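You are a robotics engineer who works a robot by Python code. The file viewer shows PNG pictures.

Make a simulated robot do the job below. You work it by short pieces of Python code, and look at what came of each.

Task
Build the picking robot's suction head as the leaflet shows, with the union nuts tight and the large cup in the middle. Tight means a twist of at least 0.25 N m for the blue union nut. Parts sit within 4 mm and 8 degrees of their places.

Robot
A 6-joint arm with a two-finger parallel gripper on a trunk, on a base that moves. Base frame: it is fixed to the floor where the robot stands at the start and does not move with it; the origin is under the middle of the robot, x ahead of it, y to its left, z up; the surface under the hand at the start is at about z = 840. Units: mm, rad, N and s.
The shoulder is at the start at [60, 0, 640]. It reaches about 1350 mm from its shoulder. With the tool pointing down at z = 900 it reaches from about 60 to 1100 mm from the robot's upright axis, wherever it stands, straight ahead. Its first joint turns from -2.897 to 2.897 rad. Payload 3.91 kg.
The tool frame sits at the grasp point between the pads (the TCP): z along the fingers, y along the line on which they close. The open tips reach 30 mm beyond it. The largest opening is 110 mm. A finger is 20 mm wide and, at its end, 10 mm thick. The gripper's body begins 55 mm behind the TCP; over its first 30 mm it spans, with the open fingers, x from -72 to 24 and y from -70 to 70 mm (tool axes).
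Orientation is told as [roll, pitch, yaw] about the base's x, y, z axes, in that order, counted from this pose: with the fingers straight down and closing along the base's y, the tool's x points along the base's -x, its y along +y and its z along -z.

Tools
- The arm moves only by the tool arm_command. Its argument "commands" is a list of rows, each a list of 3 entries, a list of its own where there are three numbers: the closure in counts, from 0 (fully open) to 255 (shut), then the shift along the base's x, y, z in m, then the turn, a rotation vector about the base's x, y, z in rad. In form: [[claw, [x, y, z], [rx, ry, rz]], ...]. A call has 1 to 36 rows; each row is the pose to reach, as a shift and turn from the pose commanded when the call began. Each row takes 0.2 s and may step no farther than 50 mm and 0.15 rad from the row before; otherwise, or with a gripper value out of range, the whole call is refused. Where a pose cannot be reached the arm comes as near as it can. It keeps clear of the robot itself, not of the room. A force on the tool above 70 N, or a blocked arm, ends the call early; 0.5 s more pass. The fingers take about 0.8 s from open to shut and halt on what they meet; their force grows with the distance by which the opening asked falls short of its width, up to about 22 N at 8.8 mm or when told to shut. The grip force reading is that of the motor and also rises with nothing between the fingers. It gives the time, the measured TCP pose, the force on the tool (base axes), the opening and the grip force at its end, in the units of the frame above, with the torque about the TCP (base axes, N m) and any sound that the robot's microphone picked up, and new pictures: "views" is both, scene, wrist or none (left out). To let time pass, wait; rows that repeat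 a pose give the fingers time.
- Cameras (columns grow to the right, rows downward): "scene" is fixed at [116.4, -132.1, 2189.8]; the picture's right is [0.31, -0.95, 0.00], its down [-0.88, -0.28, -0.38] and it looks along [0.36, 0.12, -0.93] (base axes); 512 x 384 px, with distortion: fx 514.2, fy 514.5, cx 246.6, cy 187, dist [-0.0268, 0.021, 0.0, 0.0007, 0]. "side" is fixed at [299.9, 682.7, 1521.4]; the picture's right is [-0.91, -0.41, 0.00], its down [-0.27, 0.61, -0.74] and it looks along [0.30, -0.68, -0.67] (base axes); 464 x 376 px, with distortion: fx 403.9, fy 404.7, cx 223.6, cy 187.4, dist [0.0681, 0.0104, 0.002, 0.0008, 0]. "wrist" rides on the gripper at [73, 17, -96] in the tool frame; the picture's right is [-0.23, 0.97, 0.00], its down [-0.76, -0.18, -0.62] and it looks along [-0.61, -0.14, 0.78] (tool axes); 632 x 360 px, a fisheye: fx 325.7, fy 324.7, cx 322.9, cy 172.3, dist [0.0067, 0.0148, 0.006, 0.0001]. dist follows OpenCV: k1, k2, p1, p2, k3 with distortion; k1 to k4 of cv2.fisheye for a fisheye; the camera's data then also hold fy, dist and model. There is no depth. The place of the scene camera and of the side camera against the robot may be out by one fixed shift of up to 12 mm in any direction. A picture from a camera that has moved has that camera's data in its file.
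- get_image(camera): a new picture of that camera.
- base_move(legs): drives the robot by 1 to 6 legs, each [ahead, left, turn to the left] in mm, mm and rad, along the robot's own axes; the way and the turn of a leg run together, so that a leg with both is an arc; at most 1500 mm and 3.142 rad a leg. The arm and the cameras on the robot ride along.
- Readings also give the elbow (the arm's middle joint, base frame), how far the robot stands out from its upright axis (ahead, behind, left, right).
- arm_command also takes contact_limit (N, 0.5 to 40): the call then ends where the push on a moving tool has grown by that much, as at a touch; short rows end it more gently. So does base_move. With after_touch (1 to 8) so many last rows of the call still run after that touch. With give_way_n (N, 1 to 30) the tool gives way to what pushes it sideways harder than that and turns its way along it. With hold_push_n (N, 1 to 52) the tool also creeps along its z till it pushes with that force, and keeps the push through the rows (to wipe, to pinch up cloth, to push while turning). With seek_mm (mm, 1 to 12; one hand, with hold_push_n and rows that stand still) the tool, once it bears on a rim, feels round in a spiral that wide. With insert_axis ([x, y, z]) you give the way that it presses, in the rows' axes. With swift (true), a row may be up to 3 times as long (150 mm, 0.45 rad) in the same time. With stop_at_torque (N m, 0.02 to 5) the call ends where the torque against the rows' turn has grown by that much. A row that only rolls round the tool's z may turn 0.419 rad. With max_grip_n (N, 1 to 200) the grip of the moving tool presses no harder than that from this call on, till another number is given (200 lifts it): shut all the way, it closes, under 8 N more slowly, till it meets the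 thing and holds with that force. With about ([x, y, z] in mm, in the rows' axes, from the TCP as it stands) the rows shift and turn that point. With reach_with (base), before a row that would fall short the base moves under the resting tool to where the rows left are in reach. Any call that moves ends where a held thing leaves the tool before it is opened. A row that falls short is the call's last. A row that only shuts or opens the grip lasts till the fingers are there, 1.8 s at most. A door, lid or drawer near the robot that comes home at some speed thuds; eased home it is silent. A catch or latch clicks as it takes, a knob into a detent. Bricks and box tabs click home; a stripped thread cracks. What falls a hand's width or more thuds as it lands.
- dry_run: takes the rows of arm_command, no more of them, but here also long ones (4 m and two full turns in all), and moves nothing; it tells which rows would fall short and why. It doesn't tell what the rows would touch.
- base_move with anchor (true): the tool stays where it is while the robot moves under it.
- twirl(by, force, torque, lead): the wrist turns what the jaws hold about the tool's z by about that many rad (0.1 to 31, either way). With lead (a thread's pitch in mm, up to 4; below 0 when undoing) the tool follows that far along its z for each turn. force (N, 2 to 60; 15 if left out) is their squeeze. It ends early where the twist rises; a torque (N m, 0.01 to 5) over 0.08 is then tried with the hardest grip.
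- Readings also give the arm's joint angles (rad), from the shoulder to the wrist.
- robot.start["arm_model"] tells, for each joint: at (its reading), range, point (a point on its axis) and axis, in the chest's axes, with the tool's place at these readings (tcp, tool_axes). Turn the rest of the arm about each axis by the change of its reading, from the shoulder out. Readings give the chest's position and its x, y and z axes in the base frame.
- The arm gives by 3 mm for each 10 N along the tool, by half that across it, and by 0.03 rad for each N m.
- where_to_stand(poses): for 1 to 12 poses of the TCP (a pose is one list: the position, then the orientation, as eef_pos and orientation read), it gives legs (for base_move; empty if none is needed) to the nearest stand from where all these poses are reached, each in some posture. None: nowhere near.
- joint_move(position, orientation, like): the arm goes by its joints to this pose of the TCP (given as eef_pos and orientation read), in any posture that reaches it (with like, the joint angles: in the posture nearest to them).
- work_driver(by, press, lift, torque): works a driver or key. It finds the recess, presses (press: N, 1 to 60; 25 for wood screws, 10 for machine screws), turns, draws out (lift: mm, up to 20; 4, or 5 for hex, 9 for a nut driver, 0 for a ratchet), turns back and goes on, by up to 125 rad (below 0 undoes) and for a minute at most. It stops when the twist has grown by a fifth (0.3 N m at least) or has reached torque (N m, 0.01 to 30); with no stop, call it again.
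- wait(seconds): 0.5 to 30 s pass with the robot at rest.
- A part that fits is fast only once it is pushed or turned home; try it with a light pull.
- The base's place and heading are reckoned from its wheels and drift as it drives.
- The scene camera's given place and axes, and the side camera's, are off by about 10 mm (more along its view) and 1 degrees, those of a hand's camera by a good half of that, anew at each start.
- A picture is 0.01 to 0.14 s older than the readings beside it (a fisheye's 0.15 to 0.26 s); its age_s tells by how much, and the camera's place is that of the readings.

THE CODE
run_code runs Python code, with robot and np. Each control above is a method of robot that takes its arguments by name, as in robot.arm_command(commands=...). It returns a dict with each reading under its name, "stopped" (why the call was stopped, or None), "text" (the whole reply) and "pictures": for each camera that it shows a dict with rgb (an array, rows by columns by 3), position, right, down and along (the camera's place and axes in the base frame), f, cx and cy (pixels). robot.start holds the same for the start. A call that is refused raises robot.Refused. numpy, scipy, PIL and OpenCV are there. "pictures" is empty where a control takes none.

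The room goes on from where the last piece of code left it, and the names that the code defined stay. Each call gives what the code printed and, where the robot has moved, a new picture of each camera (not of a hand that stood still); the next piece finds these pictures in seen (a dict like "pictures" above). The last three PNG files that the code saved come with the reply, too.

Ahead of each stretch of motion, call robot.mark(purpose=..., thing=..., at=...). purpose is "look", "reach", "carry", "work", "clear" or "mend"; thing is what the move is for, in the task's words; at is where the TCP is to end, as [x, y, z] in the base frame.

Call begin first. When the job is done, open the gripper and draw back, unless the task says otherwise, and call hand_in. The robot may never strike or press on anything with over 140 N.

Request:
begin()

```text
The code runs in /workdir/runs/start0.
time_s: 0.0
eef_pos: [629.5, -124.0, 1094.3]
orientation: [-0.001, 0.001, 0.001]
ft_force: [0.1, 0.4, -0.5]
torque: [-0.03, 0.0, 0.01]
grip_width: 109.9
grasp_force: 0.1
joint angles: [0.215, -0.021, 0.0, 1.552, 0.0, 1.607, -0.215]
elbow: [92.3, -7.9, 1233.6]
robot x, y, heading: [-2.2, -3.1, 0.004]
stands out: [749.0, 305.0, 305.0, 305.0]
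chest position: [62.5, -0.1, 638.4]
chest axes: [[1.0, 0.0, -0.0029], [0.0, 1.0, 0.0004], [0.0029, -0.0004, 1.0]]
at 0 s; pictures: scene, wrist, side
```

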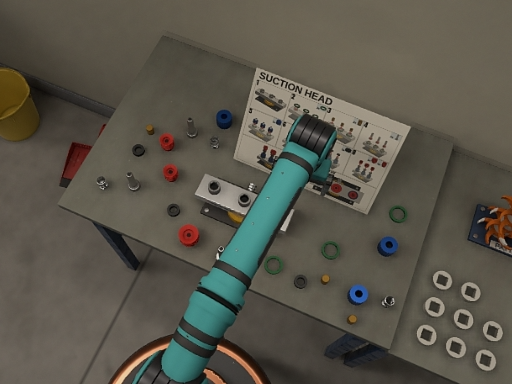

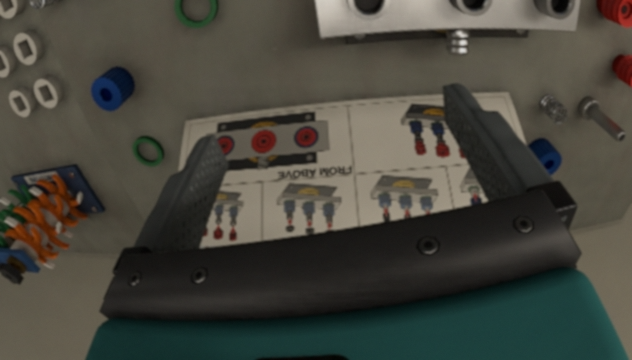

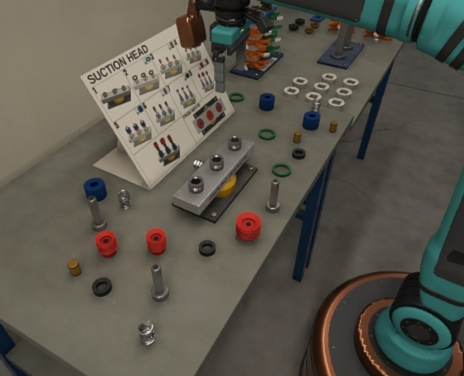

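```python
import cv2, numpy as np, os
from PIL import Image
print(robot.start.keys())
print(robot.start['arm_model'])
P=robot.start['pictures']
for k,v in P.items():
    print(k,{a:(b if a!='rgb' else b.shape) for a,b in v.items()})
def up(rgb,box,s,name):
    x0,y0,x1,y1=box
    im=cv2.resize(np.ascontiguousarray(rgb[y0:y1,x0:x1]),None,fx=s,fy=s,interpolation=cv2.INTER_CUBIC)
    Image.fromarray(im).save(name)
up(P['scene']['rgb'],(220,55,420,225),6,'a.png')
up(P['side']['rgb'],(70,20,250,200),6,'b.png')
up(P['wrist']['rgb'],(160,70,560,260),3,'c.png')
```

```text
dict_keys(['stopped', 'text', 'time_s', 'eef_pos', 'orientation', 'ft_force', 'torque', 'grip_width', 'grasp_force', 'joint angles', 'elbow', 'robot x, y, heading', 'stands out', 'chest position', 'chest axes', 'pictures', 'arm_model'])
{'at': [0.21485, -0.02077, 0.0, 1.5523, -0.00052, 1.60745, -0.21502], 'range': [[-2.86234, 2.86234], [-1.46608, 2.05949], [0.0, 0.0], [0.03491, 2.56563], [-2.86234, 2.86234], [-2.00713, 2.00713], [-3.00197, 3.00197]], 'point': [[-1.4, 0.2, -149.3], [-1.8, 0.3, 0.7], [-6.0, 1.1, 178.5], [29.5, -6.7, 594.4], [198.6, -43.6, 648.0], [561.8, -122.9, 663.7], [562.1, -123.0, 593.7]], 'axis': [[0.0029, -0.0004, -1.0], [0.2133, 0.977, 0.0002], [0.0, 0.0, 0.0], [0.2133, 0.977, 0.0002], [0.9761, -0.2131, 0.0422], [0.2133, 0.977, -0.0003], [0.0053, -0.0015, -1.0]], 'slides': [False, False, False, False, False, False, False], 'tcp': [562.9, -123.2, 458.7], 'tool_axes': [[-1.0, -0.0002, -0.0053], [-0.0002, 1.0, -0.0015], [0.0053, -0.0015, -1.0]]}
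scene {'position': array([ 116.4, -132.1, 2189.8]), 'right': array([ 0.3062, -0.952 ,  0.    ]), 'down': array([-0.8821, -0.2837, -0.376 ]), 'along': array([ 0.3579,  0.1151, -0.9266]), 'f': 514.2, 'cx': 246.6, 'cy': 187.0, 'fy': 514.5, 'dist': array([-0.0268,  0.021 ,  0.    ,  0.0007,  0.    ]), 'model': 'radial', 'age_s': 0.032, 'rgb': (384, 512, 3)}
wrist {'position': array([ 556.7, -106.7, 1189.2]), 'right': array([2.265e-01, 9.740e-01, 1.000e-04]), 'down': array([ 0.762 , -0.1773,  0.6228]), 'along': array([ 0.6066, -0.141 , -0.7823]), 'f': 325.7, 'cx': 322.9, 'cy': 172.3, 'fy': 324.7, 'dist': array([0.0067, 0.0148, 0.006 , 0.0001]), 'model': 'fisheye', 'age_s': 0.218, 'rgb': (360, 632, 3)}
side {'position': array([ 299.9,  682.7, 1521.4]), 'right': array([-0.9134, -0.4071,  0.    ]), 'down': array([-0.2727,  0.6118, -0.7425]), 'along': array([ 0.3023, -0.6782, -0.6698]), 'f': 403.9, 'cx': 223.6, 'cy': 187.4, 'fy': 404.7, 'dist': array([0.0681, 0.0104, 0.002 , 0.0008, 0.    ]), 'model': 'radial', 'age_s': 0.028, 'rgb': (376, 464, 3)}
at 0 s; pictures: a.png, b.png, c.png
```

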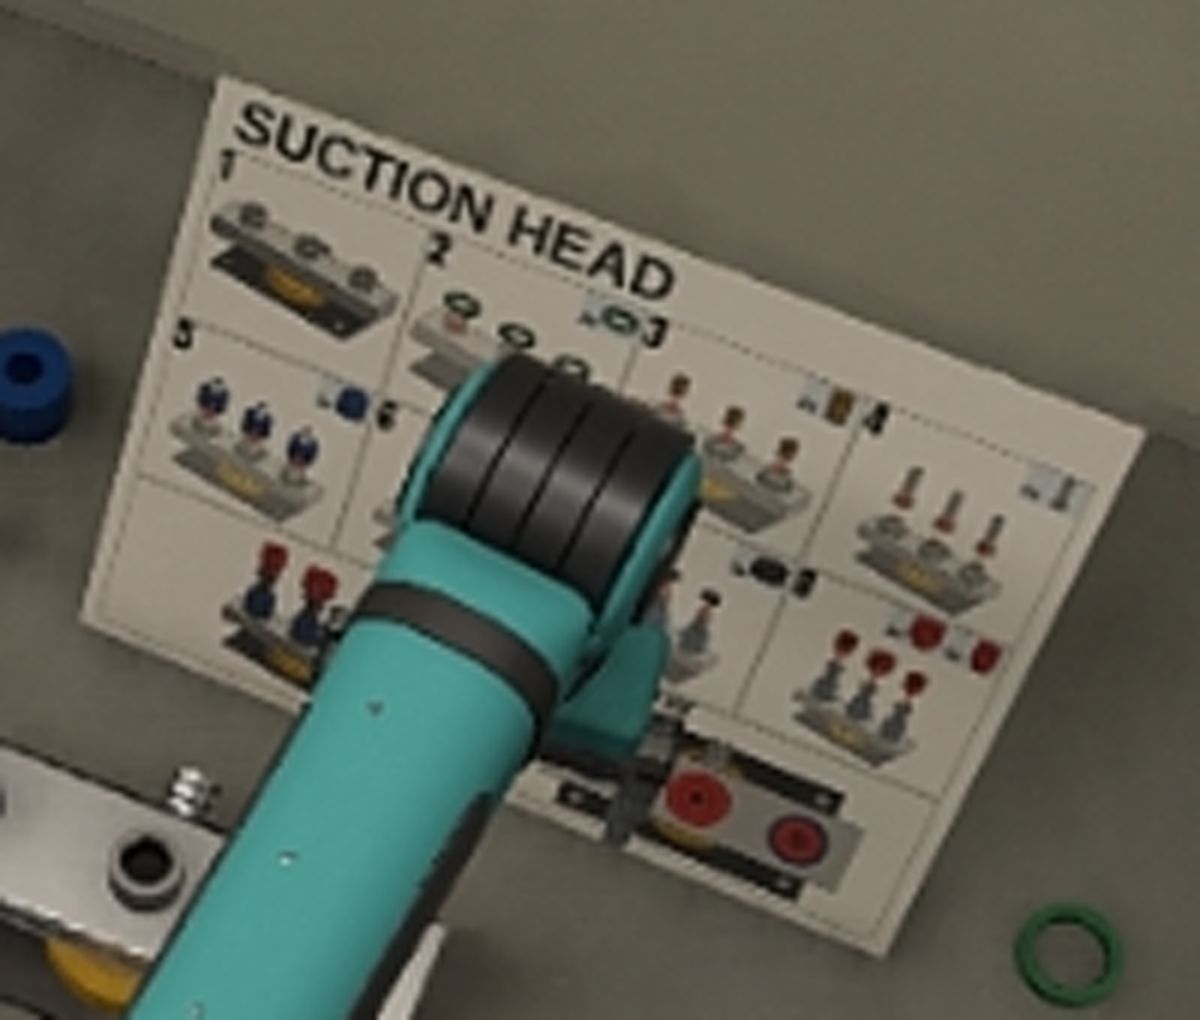

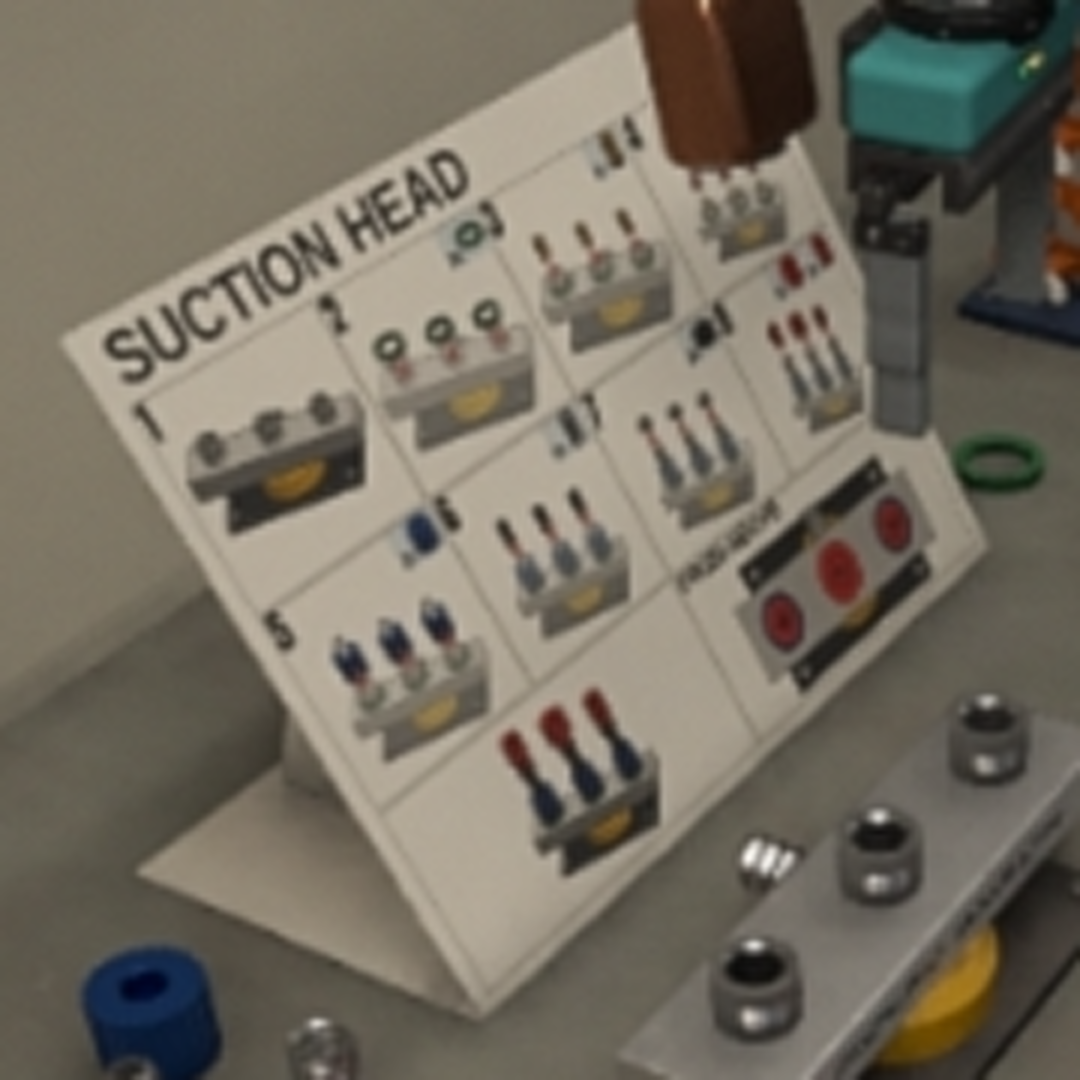

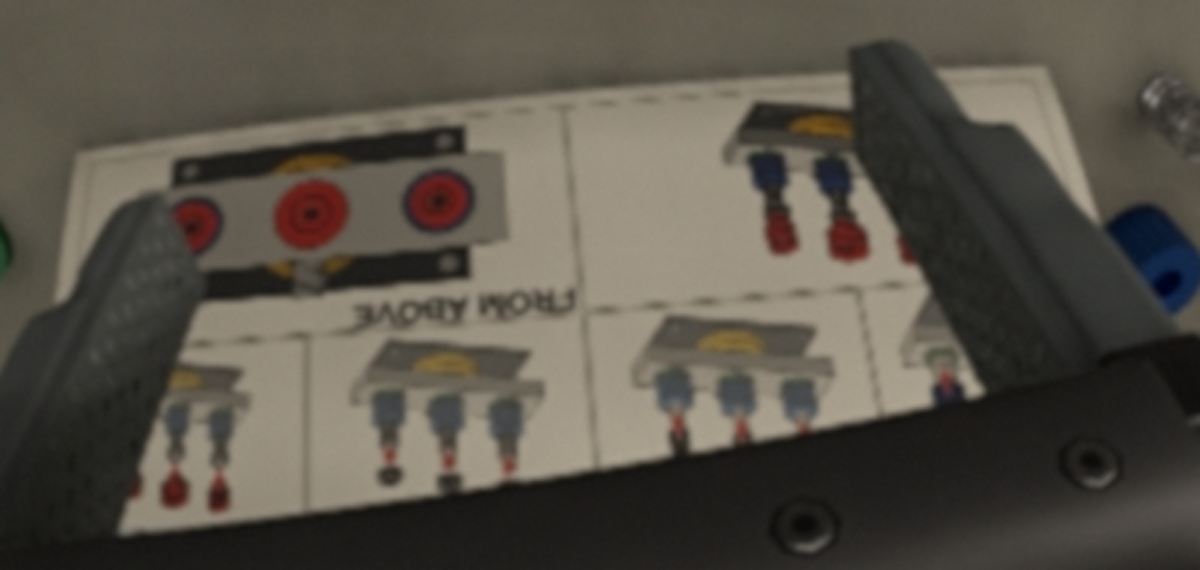

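```python
up(P['scene']['rgb'],(60,90,260,280),6,'a.png')
up(P['scene']['rgb'],(240,180,440,340),6,'b.png')
up(P['side']['rgb'],(50,150,290,360),5,'c.png')
```

```text
at 0 s; pictures: a.png, b.png, c.png
```

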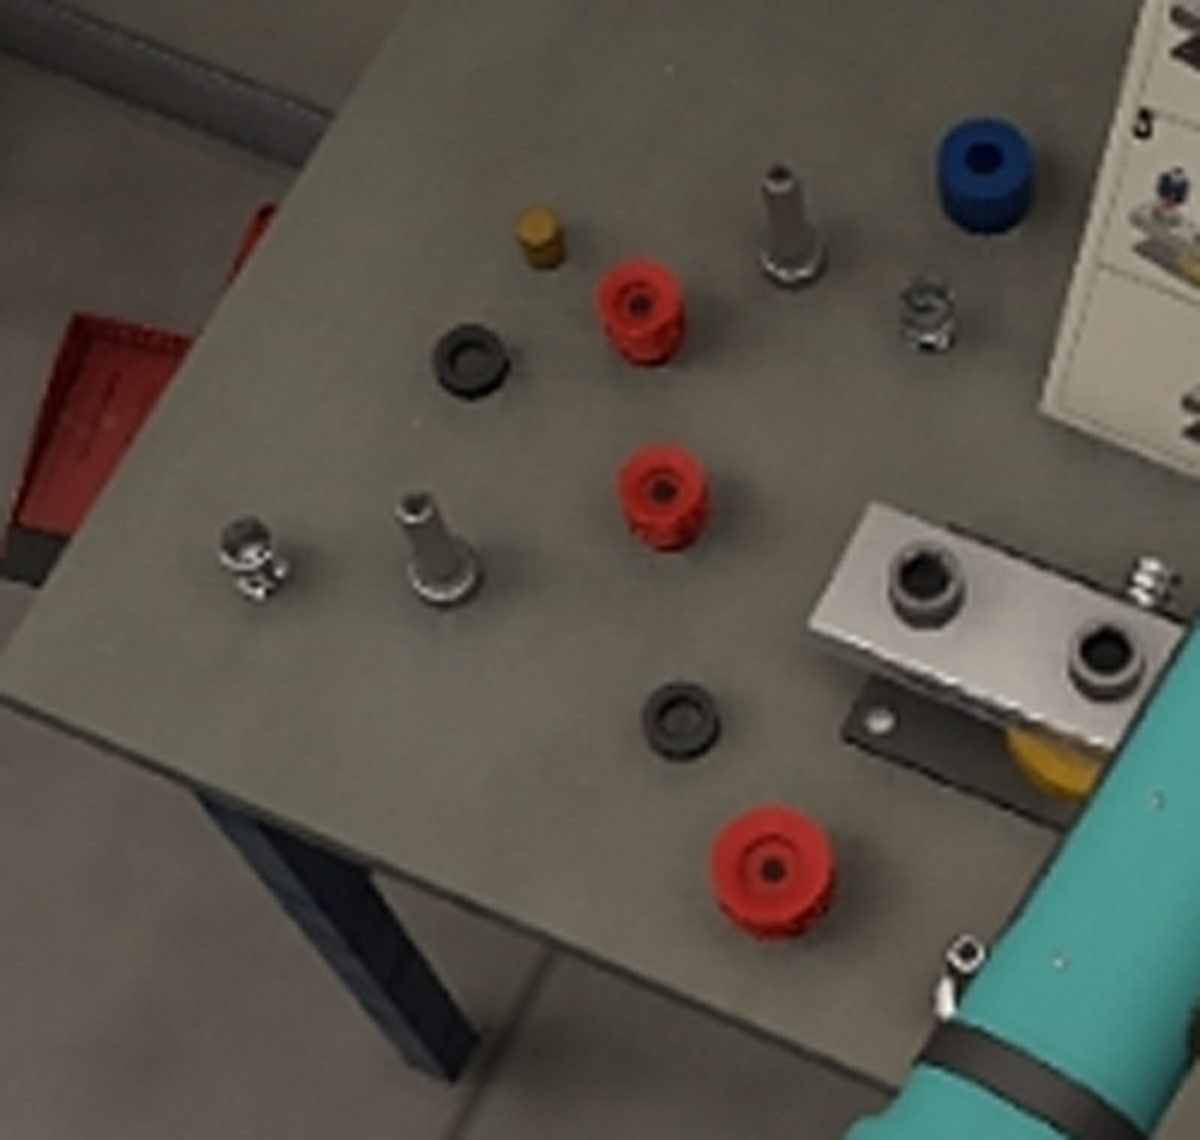

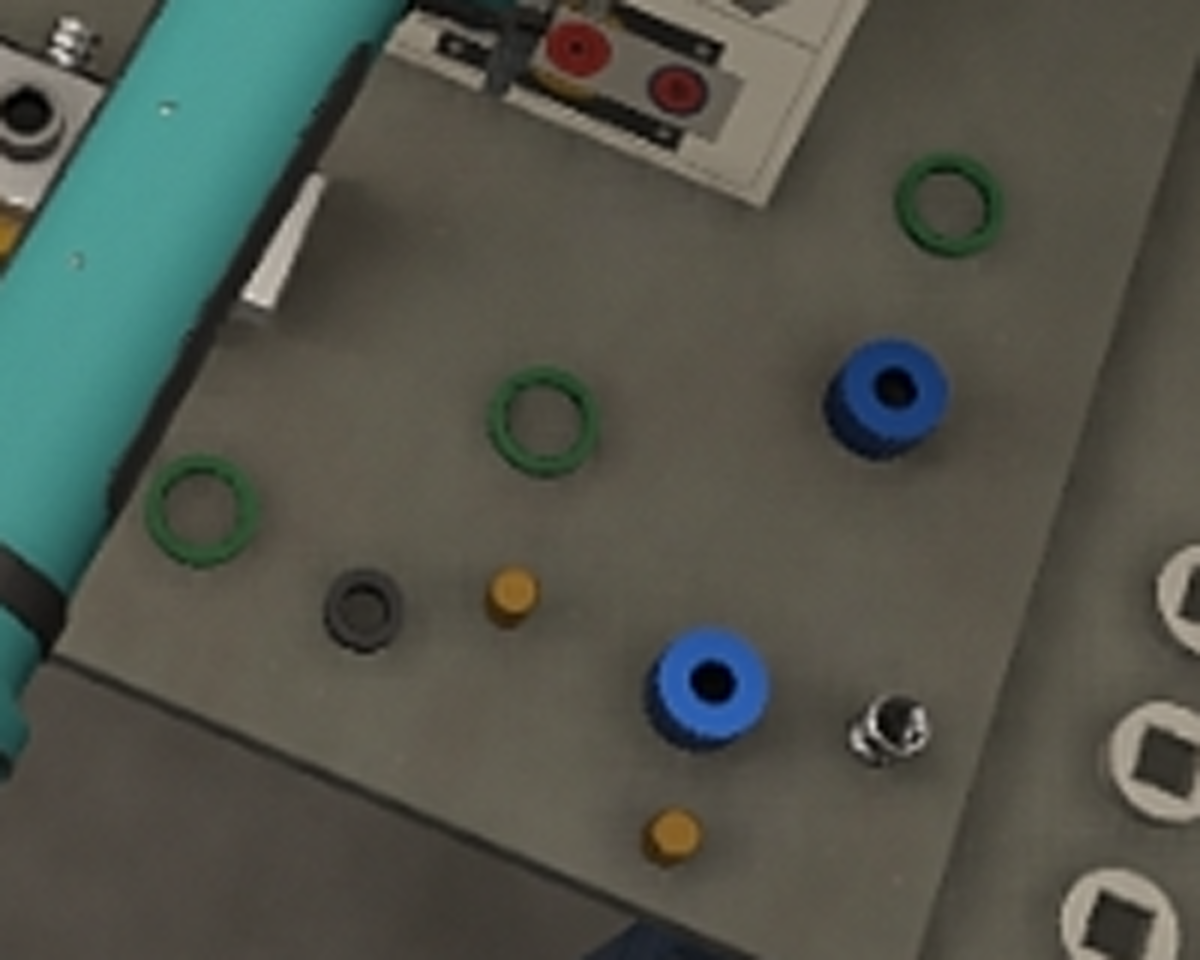

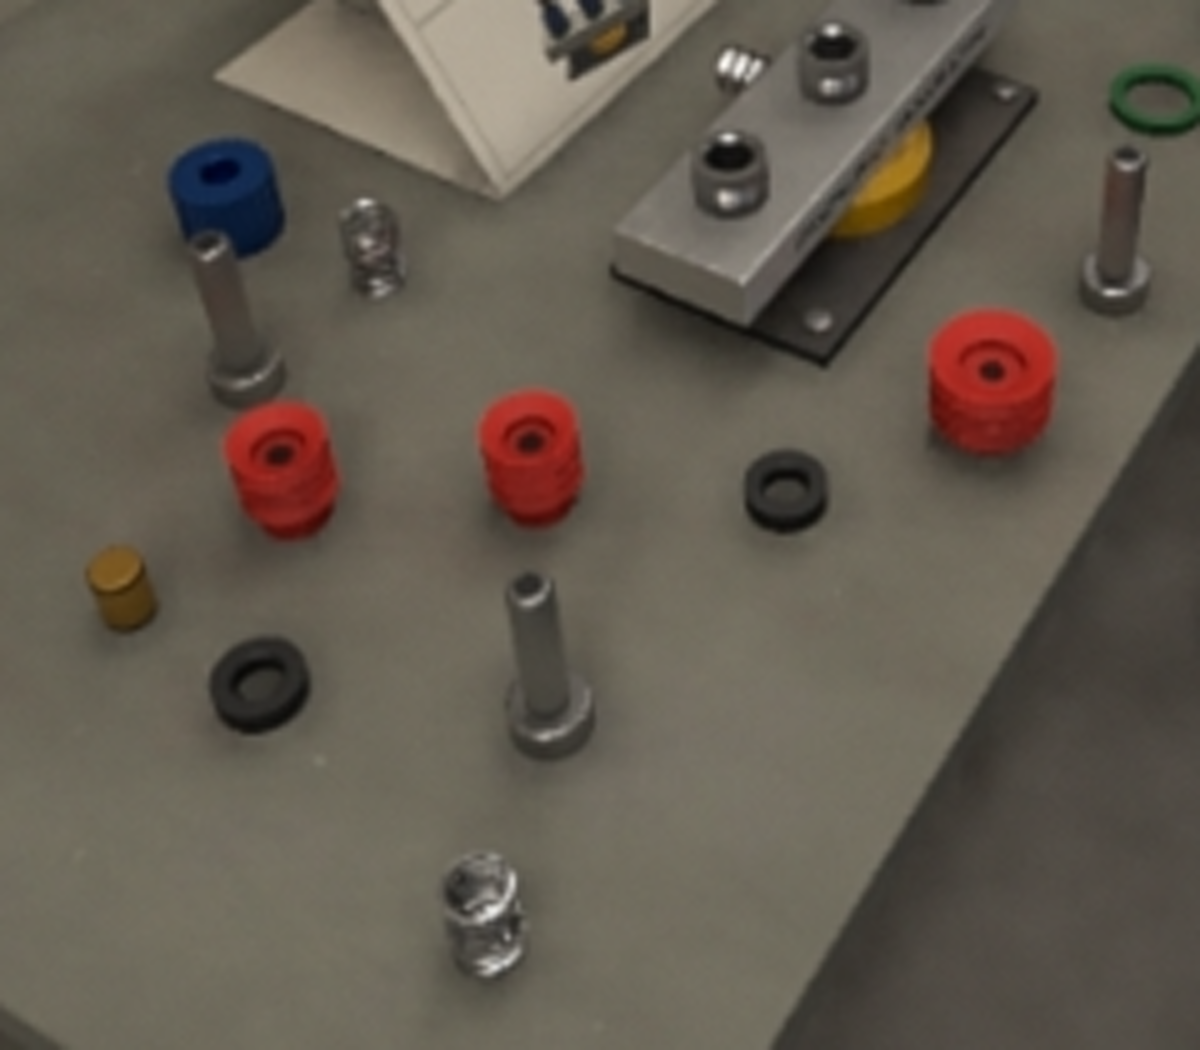

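```python
from scipy.spatial.transform import Rotation as Rot
from scipy.optimize import least_squares
def camR(c): return np.array([c['right'],c['down'],c['along']],float)
def orth(R):
    u,s,vt=np.linalg.svd(R); return u@vt
def proj(c,X):
    X=np.atleast_2d(np.array(X,float)); R=orth(camR(c)); Y=(X-np.array(c['position']))@R.T
    d=c['dist']
    if c['model']=='fisheye':
        r=np.hypot(Y[:,0],Y[:,1]); th=np.arctan2(r,Y[:,2]); t2=th*th
        td=th*(1+d[0]*t2+d[1]*t2**2+d[2]*t2**3+d[3]*t2**4)
        s=td/np.maximum(r,1e-9); x=Y[:,0]*s; y=Y[:,1]*s
    else:
        a=Y[:,0]/Y[:,2]; b=Y[:,1]/Y[:,2]; r2=a*a+b*b
        k=1+d[0]*r2+d[1]*r2**2+d[4]*r2**3
        x=a*k+2*d[2]*a*b+d[3]*(r2+2*a*a); y=b*k+d[2]*(r2+2*b*b)+2*d[3]*a*b
    return np.c_[c['f']*x+c['cx'],c['fy']*y+c['cy']]
def ray(c,uv):
    uv=np.atleast_2d(np.array(uv,float)); d=c['dist']
    x=(uv[:,0]-c['cx'])/c['f']; y=(uv[:,1]-c['cy'])/c['fy']
    if c['model']=='fisheye':
        td=np.hypot(x,y); th=td.copy()
        for i in range(30):
            t2=th*th; th=td/(1+d[0]*t2+d[1]*t2**2+d[2]*t2**3+d[3]*t2**4)
        s=np.sin(th)/np.maximum(td,1e-9); Y=np.c_[x*s,y*s,np.cos(th)]
    else:
        a=x.copy(); b=y.copy()
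        for i in range(30):
            r2=a*a+b*b;k=1+d[0]*r2+d[1]*r2**2+d[4]*r2**3
            a=(x-(2*d[2]*a*b+d[3]*(r2+2*a*a)))/k; b=(y-(d[2]*(r2+2*b*b)+2*d[3]*a*b))/k
        Y=np.c_[a,b,np.ones_like(a)]; Y/=np.linalg.norm(Y,axis=1)[:,None]
    return Y@orth(camR(c))
def onz(c,uv,z):
    r=ray(c,uv); p=np.array(c['position']); t=(z-p[2])/r[:,2]; return p+r*t[:,None]
def tri(obs):
    A=np.zeros((3,3));b=np.zeros(3)
    for c,uv in obs:
        r=ray(c,uv)[0]; M=np.eye(3)-np.outer(r,r); A+=M; b+=M@np.array(c['position'])
    X=np.linalg.solve(A,b)
    return X,[np.round(proj(c,X)[0]-uv,1) for c,uv in obs]
def grab(cam,n=6):
    ims=[];
    for i in range(n):
        r=robot.get_image(camera=cam); c=r['pictures'][cam]; ims.append(c['rgb'].astype(np.float32))
    c=dict(c); c['f32']=np.mean(ims,0); c['rgb']=np.clip(c['f32']+.5,0,255).astype(np.uint8); c['sd']=np.std(ims,0).mean()
    return c
r=robot.get_image(camera='wrist'); print(r.keys()); print(r['text'])
S0={k:grab(k,8) for k in ['scene','side','wrist']}
print([S0[k]['sd'] for k in S0])
def view(c,box,s,name,pts=None,gain=1.0,grid=10,lines=None):
    x0,y0,x1,y1=box
    rgb=c['rgb'] if isinstance(c,dict) else c
    im=cv2.resize(np.ascontiguousarray(rgb[y0:y1,x0:x1]),None,fx=s,fy=s,interpolation=cv2.INTER_CUBIC)
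    im=np.clip(im.astype(float)*gain,0,255).astype(np.uint8)
    f=lambda u,v:(int(round((u-x0+.5)*s-.5)),int(round((v-y0+.5)*s-.5)))
    if grid:
        for u in range((x0//grid+1)*grid,x1,grid):
            a=f(u,y0)[0]; cv2.line(im,(a,0),(a,8),(255,255,0),1); cv2.putText(im,str(u),(a-12,20),0,.35,(255,255,0),1)
        for v in range((y0//grid+1)*grid,y1,grid):
            a=f(x0,v)[1]; cv2.line(im,(0,a),(8,a),(255,255,0),1); cv2.putText(im,str(v),(10,a+4),0,.35,(255,255,0),1)
    if pts is not None:
        for u,v in pts: cv2.drawMarker(im,f(u,v),(255,0,255),cv2.MARKER_CROSS,9,1)
    if lines is not None:
        for L in lines:
            for u,v in L: cv2.circle(im,f(u,v),1,(0,255,255),-1)
    if name: Image.fromarray(im).save(name)
    return im
view(S0['side'],(160,70,370,250),6,'a.png')
view(S0['wrist'],(0,0,320,200),4,'b.png',gain=1.4)
view(S0['wrist'],(312,0,632,200),4,'c.png',gain=1.4)
```

```text
dict_keys(['stopped', 'text', 'taken', 'pictures'])
taken
[np.float32(0.69114697), np.float32(0.6906063), np.float32(3.4405687)]
at 0 s; pictures: a.png, b.png, c.png
```

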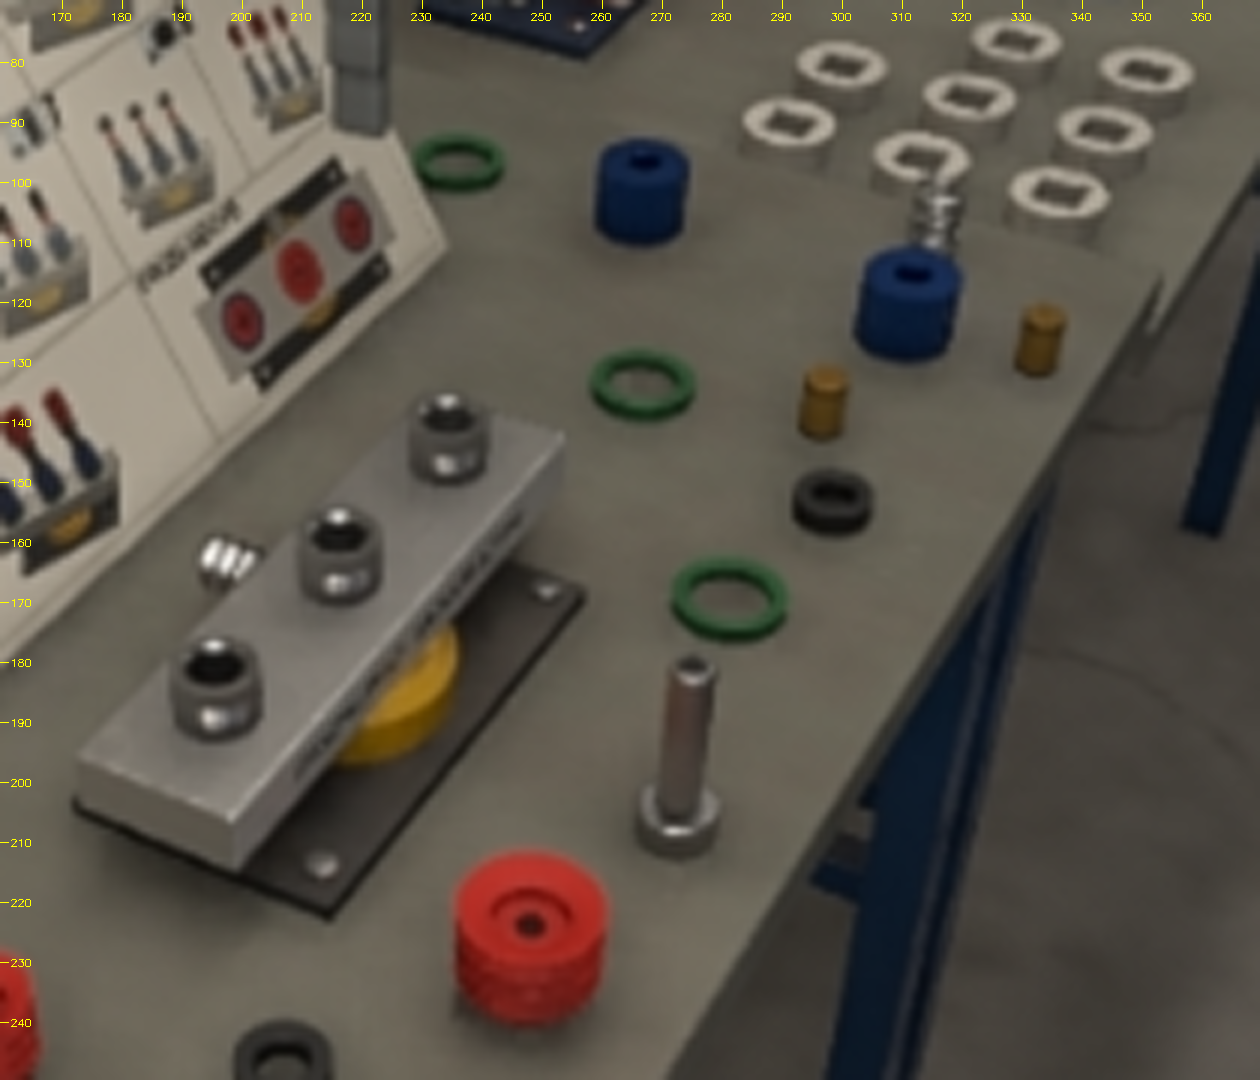

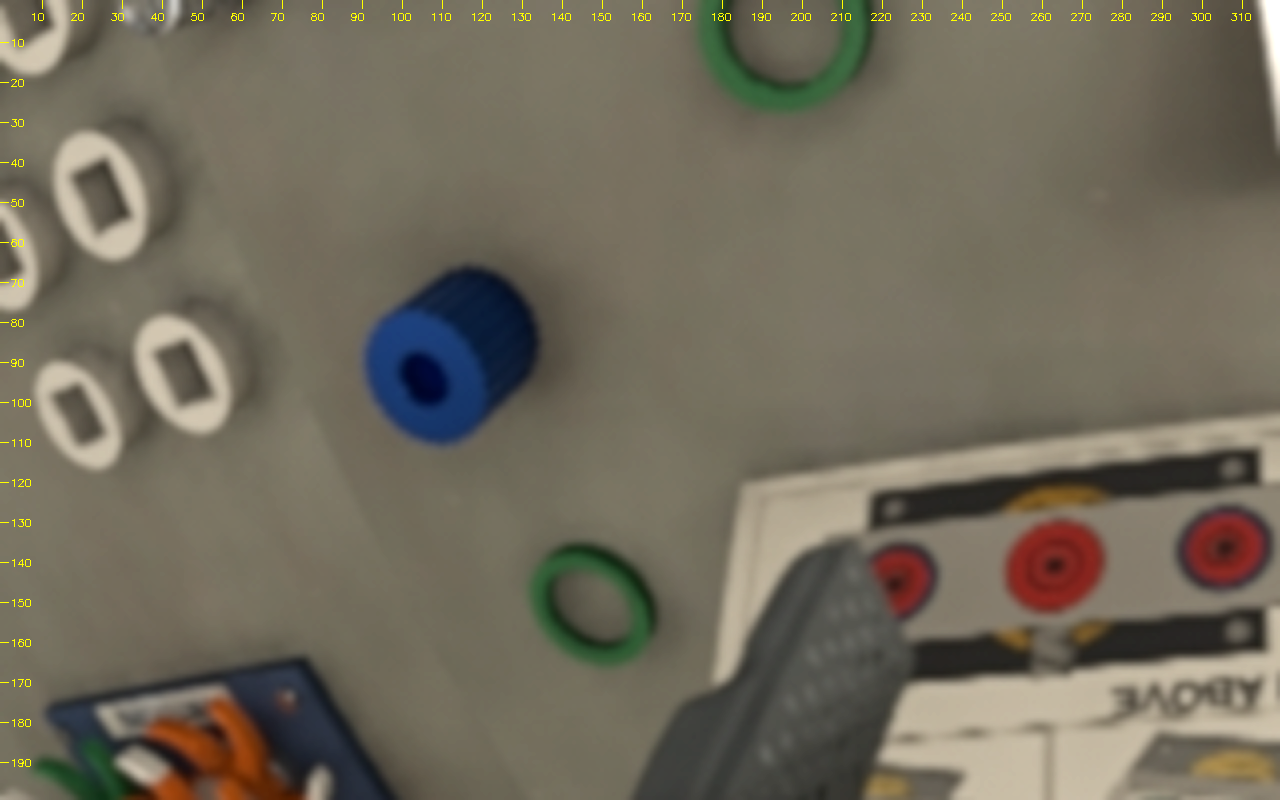

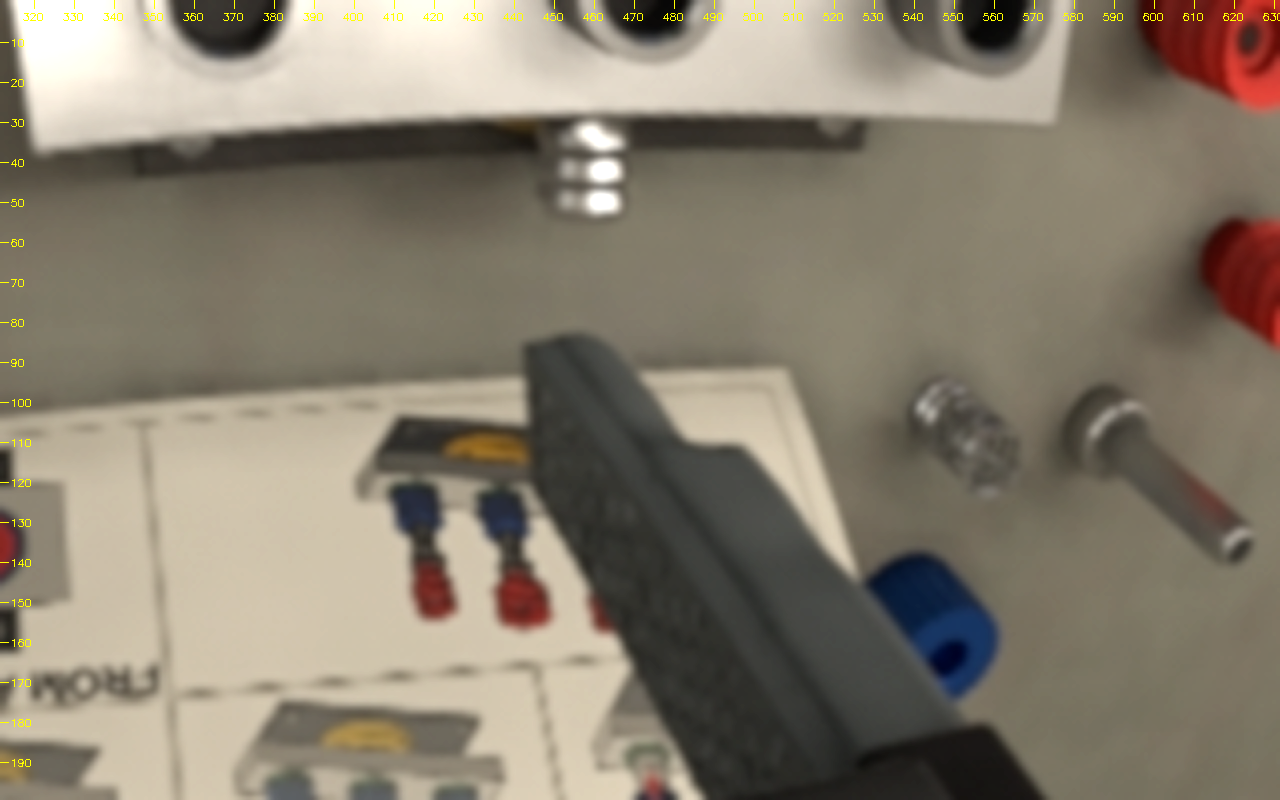

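```python
def cv(box,s,d): return {k:np.array([box[0]+(v[0]+.5)/s-.5,box[1]+(v[1]+.5)/s-.5]) for k,v in d.items()}
sc={**cv((60,90),6,dict(nut1=(984,158),stemA=(779,179),stemB=(415,508),stemC=(966,952),fil1=(539,227),cupA=(640,303),cupB=(662,489),cupL=(772,870),blk1=(471,357),blk2=(681,717),spr1=(245,541),spr2=(926,300),pL=(924,573),pM=(1104,652),mNL=(810,622),mFL=(875,503),scrNL=(879,720),lfL=(1041,408))),
    **cv((240,180),6,dict(or1=(202,509),or2=(544,420),or3=(950,203),blk3=(363,606),fil2=(514,589),fil3=(675,833),nut2=(712,682),nut3=(894,387),lfR=(764,207),mNR=(268,308),mFR=(325,178)))}
sd={**cv((50,150),5,dict(nut1=(219,170),stemA=(209,246),stemB=(530,586),stemC=(1127,157),fil1=(116,568),cupA=(280,454),cupB=(530,442),cupL=(992,371),blk1=(259,677),blk2=(786,483),spr1=(480,885),spr2=(367,220),pL=(729,155),pM=(832,44),mNL=(745,283),mFL=(615,233),scrNL=(818,320),lfL=(500,197))),
    **cv((160,70),6,dict(or1=(729,595),or2=(642,381),or3=(458,160),blk3=(833,492),fil2=(826,379),fil3=(1043,317),nut2=(912,273),nut3=(644,161),lfR=(449,246),mNR=(564,435)))}
wr={**cv((0,0),4,dict(nut3=(425,378),or3=(592,606),or2=(786,30),lfR=(743,483))),**cv((312,0),4,dict(mFR=(34,155),mFL=(1056,123),lfL=(788,368),stemA=(1236,545),nut1=(946,655),cupB=(1249,38)))}
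O={'scene':sc,'side':sd,'wrist':wr}
names=list(sc.keys())
X0={}
for n in names:
    X,e=tri([(S0[k],O[k][n]) for k in O if n in O[k]]); X0[n]=X; print(n,X.round(1),e)
def adj(c,p):
    c=dict(c); R=orth(camR(c)); R2=Rot.from_rotvec(p[3:6]).as_matrix()@R
    c['position']=np.array(c['position'])+p[:3]@R; c['right'],c['down'],c['along']=R2; return c
def res(p):
    r=[]
    X=p[18:].reshape(-1,3)
    for i,k in enumerate(O):
        c=adj(S0[k],p[6*i:6*i+6]); idx=[j for j,n in enumerate(names) if n in O[k]]
        r+=list(((proj(c,X[idx])-np.array([O[k][names[j]] for j in idx]))/.35).ravel())
        s=.5 if k=='wrist' else 1.2
        r+=list(p[6*i:6*i+3]/(np.array([6,6,9])*s))+list(p[6*i+3:6*i+6]/(.01*s))
    ix=lambda n:X[names.index(n)]
    for g in [('or1','or2','or3'),('nut1','nut2','nut3'),('stemA','stemB','stemC'),('fil1','fil2','fil3'),('blk1','blk2','blk3'),('cupA','cupB'),('lfL','lfR'),('mNL','mFL','mNR','mFR')]:
        for n in g[1:]: r.append((ix(n)[2]-ix(g[0])[2])/.3)
    r.append((ix('lfL')[2]-841)/4)
    return np.array(r)
s=least_squares(res,np.r_[np.zeros(18),np.array([X0[n] for n in names]).ravel()],loss='soft_l1')
print(s.x[:18].reshape(3,6).round(4), np.sqrt(np.mean(s.fun**2)))
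X1=dict(zip(names,s.x[18:].reshape(-1,3)))
for n in names: print(n,X1[n].round(1))
C1={k:adj(S0[k],s.x[6*i:6*i+6]) for i,k in enumerate(O)}
```

```text
nut1 [844.2 157.9 883.4] [array([ 4.8, -8.6]), array([8.7, 5.7]), array([ 7.4, -4.2])]
stemA [780.6 236.5 927.4] [array([ 4.9, -8.9]), array([8.5, 6.5]), array([ 7.1, -5.6])]
stemB [560.  336.9 944.5] [array([ 1.2, -8.3]), array([11.9,  5.4])]
stemC [444.6  35.9 941.2] [array([ 2.4, -8.7]), array([9.5, 4.4])]
fil1 [730.9 359.7 893.8] [array([-0.1, -8. ]), array([11.8,  4.5])]
cupA [704.  295.  901.5] [array([ 0.2, -7.9]), array([10.7,  4.5])]
cupB [631.4 243.3 879.5] [array([ 5.5, -8.4]), array([7.4, 7. ]), array([ 6.1, -6.2])]
cupL [465.4 135.5 894.7] [array([ 2.3, -8.5]), array([10. ,  4.8])]
blk1 [664.  369.5 875.3] [array([ 0.5, -7.9]), array([11.5,  4.7])]
blk2 [526.9 206.4 870.6] [array([ 1.8, -8.3]), array([10.2,  4.9])]
spr1 [534.7 419.4 901.9] [array([ 1.4, -7.8]), array([12.1,  5.7])]
spr2 [749.3 168.1 900.2] [array([ 0.2, -8.6]), array([10.2,  4.6])]
pL [598.6 111.  947.1] [array([ 1.2, -8.4]), array([9.4, 4.5])]
pM [588.9  24.3 947.6] [array([ 1.4, -9. ]), array([9.4, 4.5])]
mNL [569.9 155.5 922.5] [array([ 1.4, -8.2]), array([9.6, 4.6])]
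mFL [645.5 142.3 906.2] [array([ 5., -9.]), array([7.2, 5.9]), array([ 5.9, -8. ])]
scrNL [552.7 119.7 873.4] [array([ 1.7, -8.5]), array([9.6, 4.6])]
lfL [738.2  93.6 853.4] [array([ 5. , -8.7]), array([7.7, 5.1]), array([ 6.8, -5.8])]
or1 [ 465.8 -100.   865.4] [array([ 2.3, -8.9]), array([8.8, 4. ])]
or2 [ 560.  -238.3  860.2] [array([  4.7, -10.9]), array([5.5, 3.6]), array([ -0.4, -12.9])]
or3 [ 710.3 -381.   868.6] [array([  1.4, -10.5]), array([6.1, 3.3]), array([-2.8, -4.8])]
blk3 [ 444.7 -178.9  871.7] [array([ 2.4, -9. ]), array([8.5, 3.7])]
fil2 [ 467.4 -237.5  888. ] [array([ 2.3, -9.1]), array([8.1, 3.6])]
fil3 [ 389.3 -328.   887.8] [array([ 2.6, -9.5]), array([8.2, 3.3])]
nut2 [ 452.7 -326.2  896.5] [array([ 2.3, -9.3]), array([7.9, 3.3])]
nut3 [ 609.  -372.6  894.4] [array([  2.5, -11.1]), array([5.3, 3.7]), array([-4.6, -8.2])]
lfR [ 682.2 -302.1  869.4] [array([  2.1, -10.4]), array([6.4, 2.9]), array([-1.1, -6.9])]
mNR [ 544.2 -101.7  923.4] [array([ 1.8, -9.1]), array([8.7, 4.1])]
mFR [ 656.1 -122.2  759.2] [array([ 5.6, -2.3]), array([  8.4, -10.2])]
[[ 1.35434e+01 -7.58820e+00 -4.88370e+00 -1.63000e-02 -7.30000e-03
   5.20000e-03]
 [ 3.49650e+00  6.97860e+00  7.20720e+00  7.50000e-03 -4.10000e-03
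   1.90000e-03]
 [ 7.41800e-01 -4.72400e-01 -8.54000e-01  3.60000e-03  4.10000e-03
  -7.00000e-04]] 0.5319715363143289
nut1 [861.6 154.7 872. ]
stemA [794.5 233.6 920.2]
stemB [581.8 329.7 920.2]
stemC [461.7  24.  920.2]
fil1 [761.  352.7 863.6]
cupA [731.7 286.1 873.3]
cupB [642.  239.8 873.2]
cupL [483.4 125.4 872.5]
blk1 [690.3 363.2 846.8]
blk2 [546.9 197.2 846.8]
spr1 [555.2 414.8 877.2]
spr2 [778.4 155.8 873. ]
pL [620.4  98.7 924.2]
pM [610.5  10.3 924.9]
mNL [590.7 144.7 899.7]
mFL [656.7 139.8 899.7]
scrNL [573.6 108.3 849.1]
lfL [752.9  90.1 841.5]
or1 [ 484.4 -115.5  840.7]
or2 [ 573.6 -251.5  840.7]
or3 [ 732.7 -407.4  840.7]
blk3 [ 462.7 -196.   846.9]
fil2 [ 486.  -256.2  863.6]
fil3 [ 405.8 -347.8  863.6]
nut2 [ 470.9 -346.9  872. ]
nut3 [ 624.6 -394.4  872. ]
lfR [ 703.2 -324.   841.5]
mNR [ 564.6 -118.2  899.7]
mFR [ 631.5 -126.9  899.7]
at 0 s; pictures: none, as the robot has not moved
```

```python
LOG=[]; VIEWS=[]
ST=dict(pos=np.array(robot.start['eef_pos'],float),ori=np.array(robot.start['orientation'],float),claw=0.,r=robot.start)
CMD=dict(pos=ST['pos'].copy(),yaw=0.)
def cnt(w): return float(np.clip(255*(1-w/110.),0,255))
def Rw(ori): return Rot.from_euler('xyz',ori)
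def upd(r,show=True):
    ST['pos']=np.array(r['eef_pos'],float); ST['ori']=np.array(r['orientation'],float); ST['r']=r; LOG.append({k:v for k,v in r.items() if k!='pictures'})
    if show: print('t',r['time_s'],'pos',r['eef_pos'],'ori',r['orientation'],'F',r['ft_force'],'T',r['torque'],'w',r['grip_width'],'gf',r['grasp_force'],'stop',r['stopped'])
    base={'stopped','text','time_s','eef_pos','orientation','ft_force','torque','grip_width','grasp_force','joint angles','elbow','robot x, y, heading','stands out','chest position','chest axes','pictures'}
    ex={k:v for k,v in r.items() if k not in base}
    if ex and show: print('   ',ex)
    return r
def path(pts,rad=40):
    pts=[np.array(p,float) for p in pts]; out=[pts[0]]
    for i in range(1,len(pts)-1):
        a,b,c=pts[i-1],pts[i],pts[i+1]; la=np.linalg.norm(b-a); lc=np.linalg.norm(c-b)
        ra=min(rad,la*(1 if i==1 else .5)*.8); rc=min(rad*1.5,lc*(1 if i==len(pts)-2 else .5)*.8)
        p0=b+(a-b)/max(la,1e-6)*ra; p2=b+(c-b)/max(lc,1e-6)*rc
        for t in np.linspace(0,1,15): out.append((1-t)**2*p0+2*t*(1-t)*b+t*t*p2)
    out.append(pts[-1]); out=np.array(out); s=np.r_[0,np.cumsum(np.linalg.norm(np.diff(out,axis=0),axis=1))]
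    return out,s
def prof(L,vmax,acc):
    n=1
    while True:
        v=np.array([min(vmax,acc*(i+.6),acc*(n-i-.4)) for i in range(n)])
        if v.sum()>=L or n>=36: break
        n+=1
    return np.cumsum(v)/v.sum()
def plan(pts,yaw=None,claw=None,vmax=44,acc=14,rad=40,cwin=(0,1),ywin=(0,1),ori=None):
    p0=ST['pos']; out,s=path([p0]+list(pts),rad); L=s[-1]
    if ori is None: ori=[0,0,ST['ori'][2] if yaw is None else yaw]
    rv=(Rw(ori)*Rw(ST['ori']).inv()).as_rotvec()
    f=prof(max(L,np.linalg.norm(rv)/(ywin[1]-ywin[0])*vmax/.10),vmax,acc)
    rows=[]; c0=ST['claw']; c1=c0 if claw is None else claw
    for u in f:
        p=np.array([np.interp(u*L,s,out[:,k]) for k in range(3)])
        w=lambda win:float(np.clip((u-win[0])/(win[1]-win[0]),0,1))
        rows.append([int(round(c0+(c1-c0)*w(cwin))),[float(x) for x in (p-p0)/1000],[float(x) for x in rv*w(ywin)]])
    return rows
def run(rows,**kw):
    r=robot.arm_command(commands=rows,**kw); ST['claw']=rows[-1][0]; return upd(r)
def go(pts,yaw=None,claw=None,vmax=44,acc=14,rad=40,cwin=(0,1),ywin=(0,1),ori=None,**kw):
    return run(plan(pts,yaw,claw,vmax,acc,rad,cwin,ywin,ori),**kw)
def snap(tag,n=4,cams=('wrist',)):
    V=dict(tag=tag,pos=ST['pos'].copy(),ori=ST['ori'].copy(),w=ST['r']['grip_width'])
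    for k in cams: V[k]=grab(k,n)
    VIEWS.append(V); print('view',len(VIEWS)-1,tag); return V
VIEWS.append(dict(tag='start',pos=ST['pos'].copy(),ori=ST['ori'].copy(),w=109.9,**S0))
for n,a,b in [('lfTL',cv((220,55),6,{'a':(220,75)})['a'],cv((70,20),6,{'a':(62,340)})['a'])]:
    print(n,tri([(C1['scene'],a),(C1['side'],b)]))
rows=plan([[484,-115,935]],yaw=0,claw=cnt(72))
print(robot.dry_run(commands=rows)['text'])
robot.mark(purpose='reach',thing='green O-ring',at=[484,-115,870])
r=run(rows); print(r['text'])
V=snap('hover or1',6,('wrist','scene','side'))
view(V['wrist'],(0,0,632,360),2,'a.png',gain=1.3,grid=20)
view(V['scene'],(220,55,420,225),6,'b.png',grid=0)
```

```text
lfTL (array([ 900.66093039,   71.28093129, 1096.88944517]), [array([0. , 0.2]), array([-0.2, -0.1])])
every row is in reach
t 3.2 pos [482.3, -113.5, 935.2] ori [0.006, 0.0, 0.001] F [0.5, 0.2, -0.2] T [0.0, 0.01, 0.0] w 72.2 gf 0.0 stop None
    {"joints allow a turn about the tool's z of": [3.142, -2.618]}
time_s: 3.2
eef_pos: [482.3, -113.5, 935.2]
orientation: [0.006, 0.0, 0.001]
ft_force: [0.5, 0.2, -0.2]
torque: [0.0, 0.01, 0.0]
grip_width: 72.2
grasp_force: 0.0
joint angles: [0.267, -0.258, 0.0, 2.065, 0.005, 1.333, -0.269]
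elbow: [-43.1, 28.3, 1226.0]
joints allow a turn about the tool's z of: [3.142, -2.618]
robot x, y, heading: [-2.2, -3.1, 0.004]
stands out: [602.0, 305.0, 305.0, 305.0]
chest position: [61.1, -0.8, 639.1]
chest axes: [[1.0, 0.0, -0.0018], [0.0, 1.0, 0.0002], [0.0018, -0.0002, 1.0]]
view 1 hover or1
at 3 s; pictures: scene, wrist, side, a.png, b.png
```

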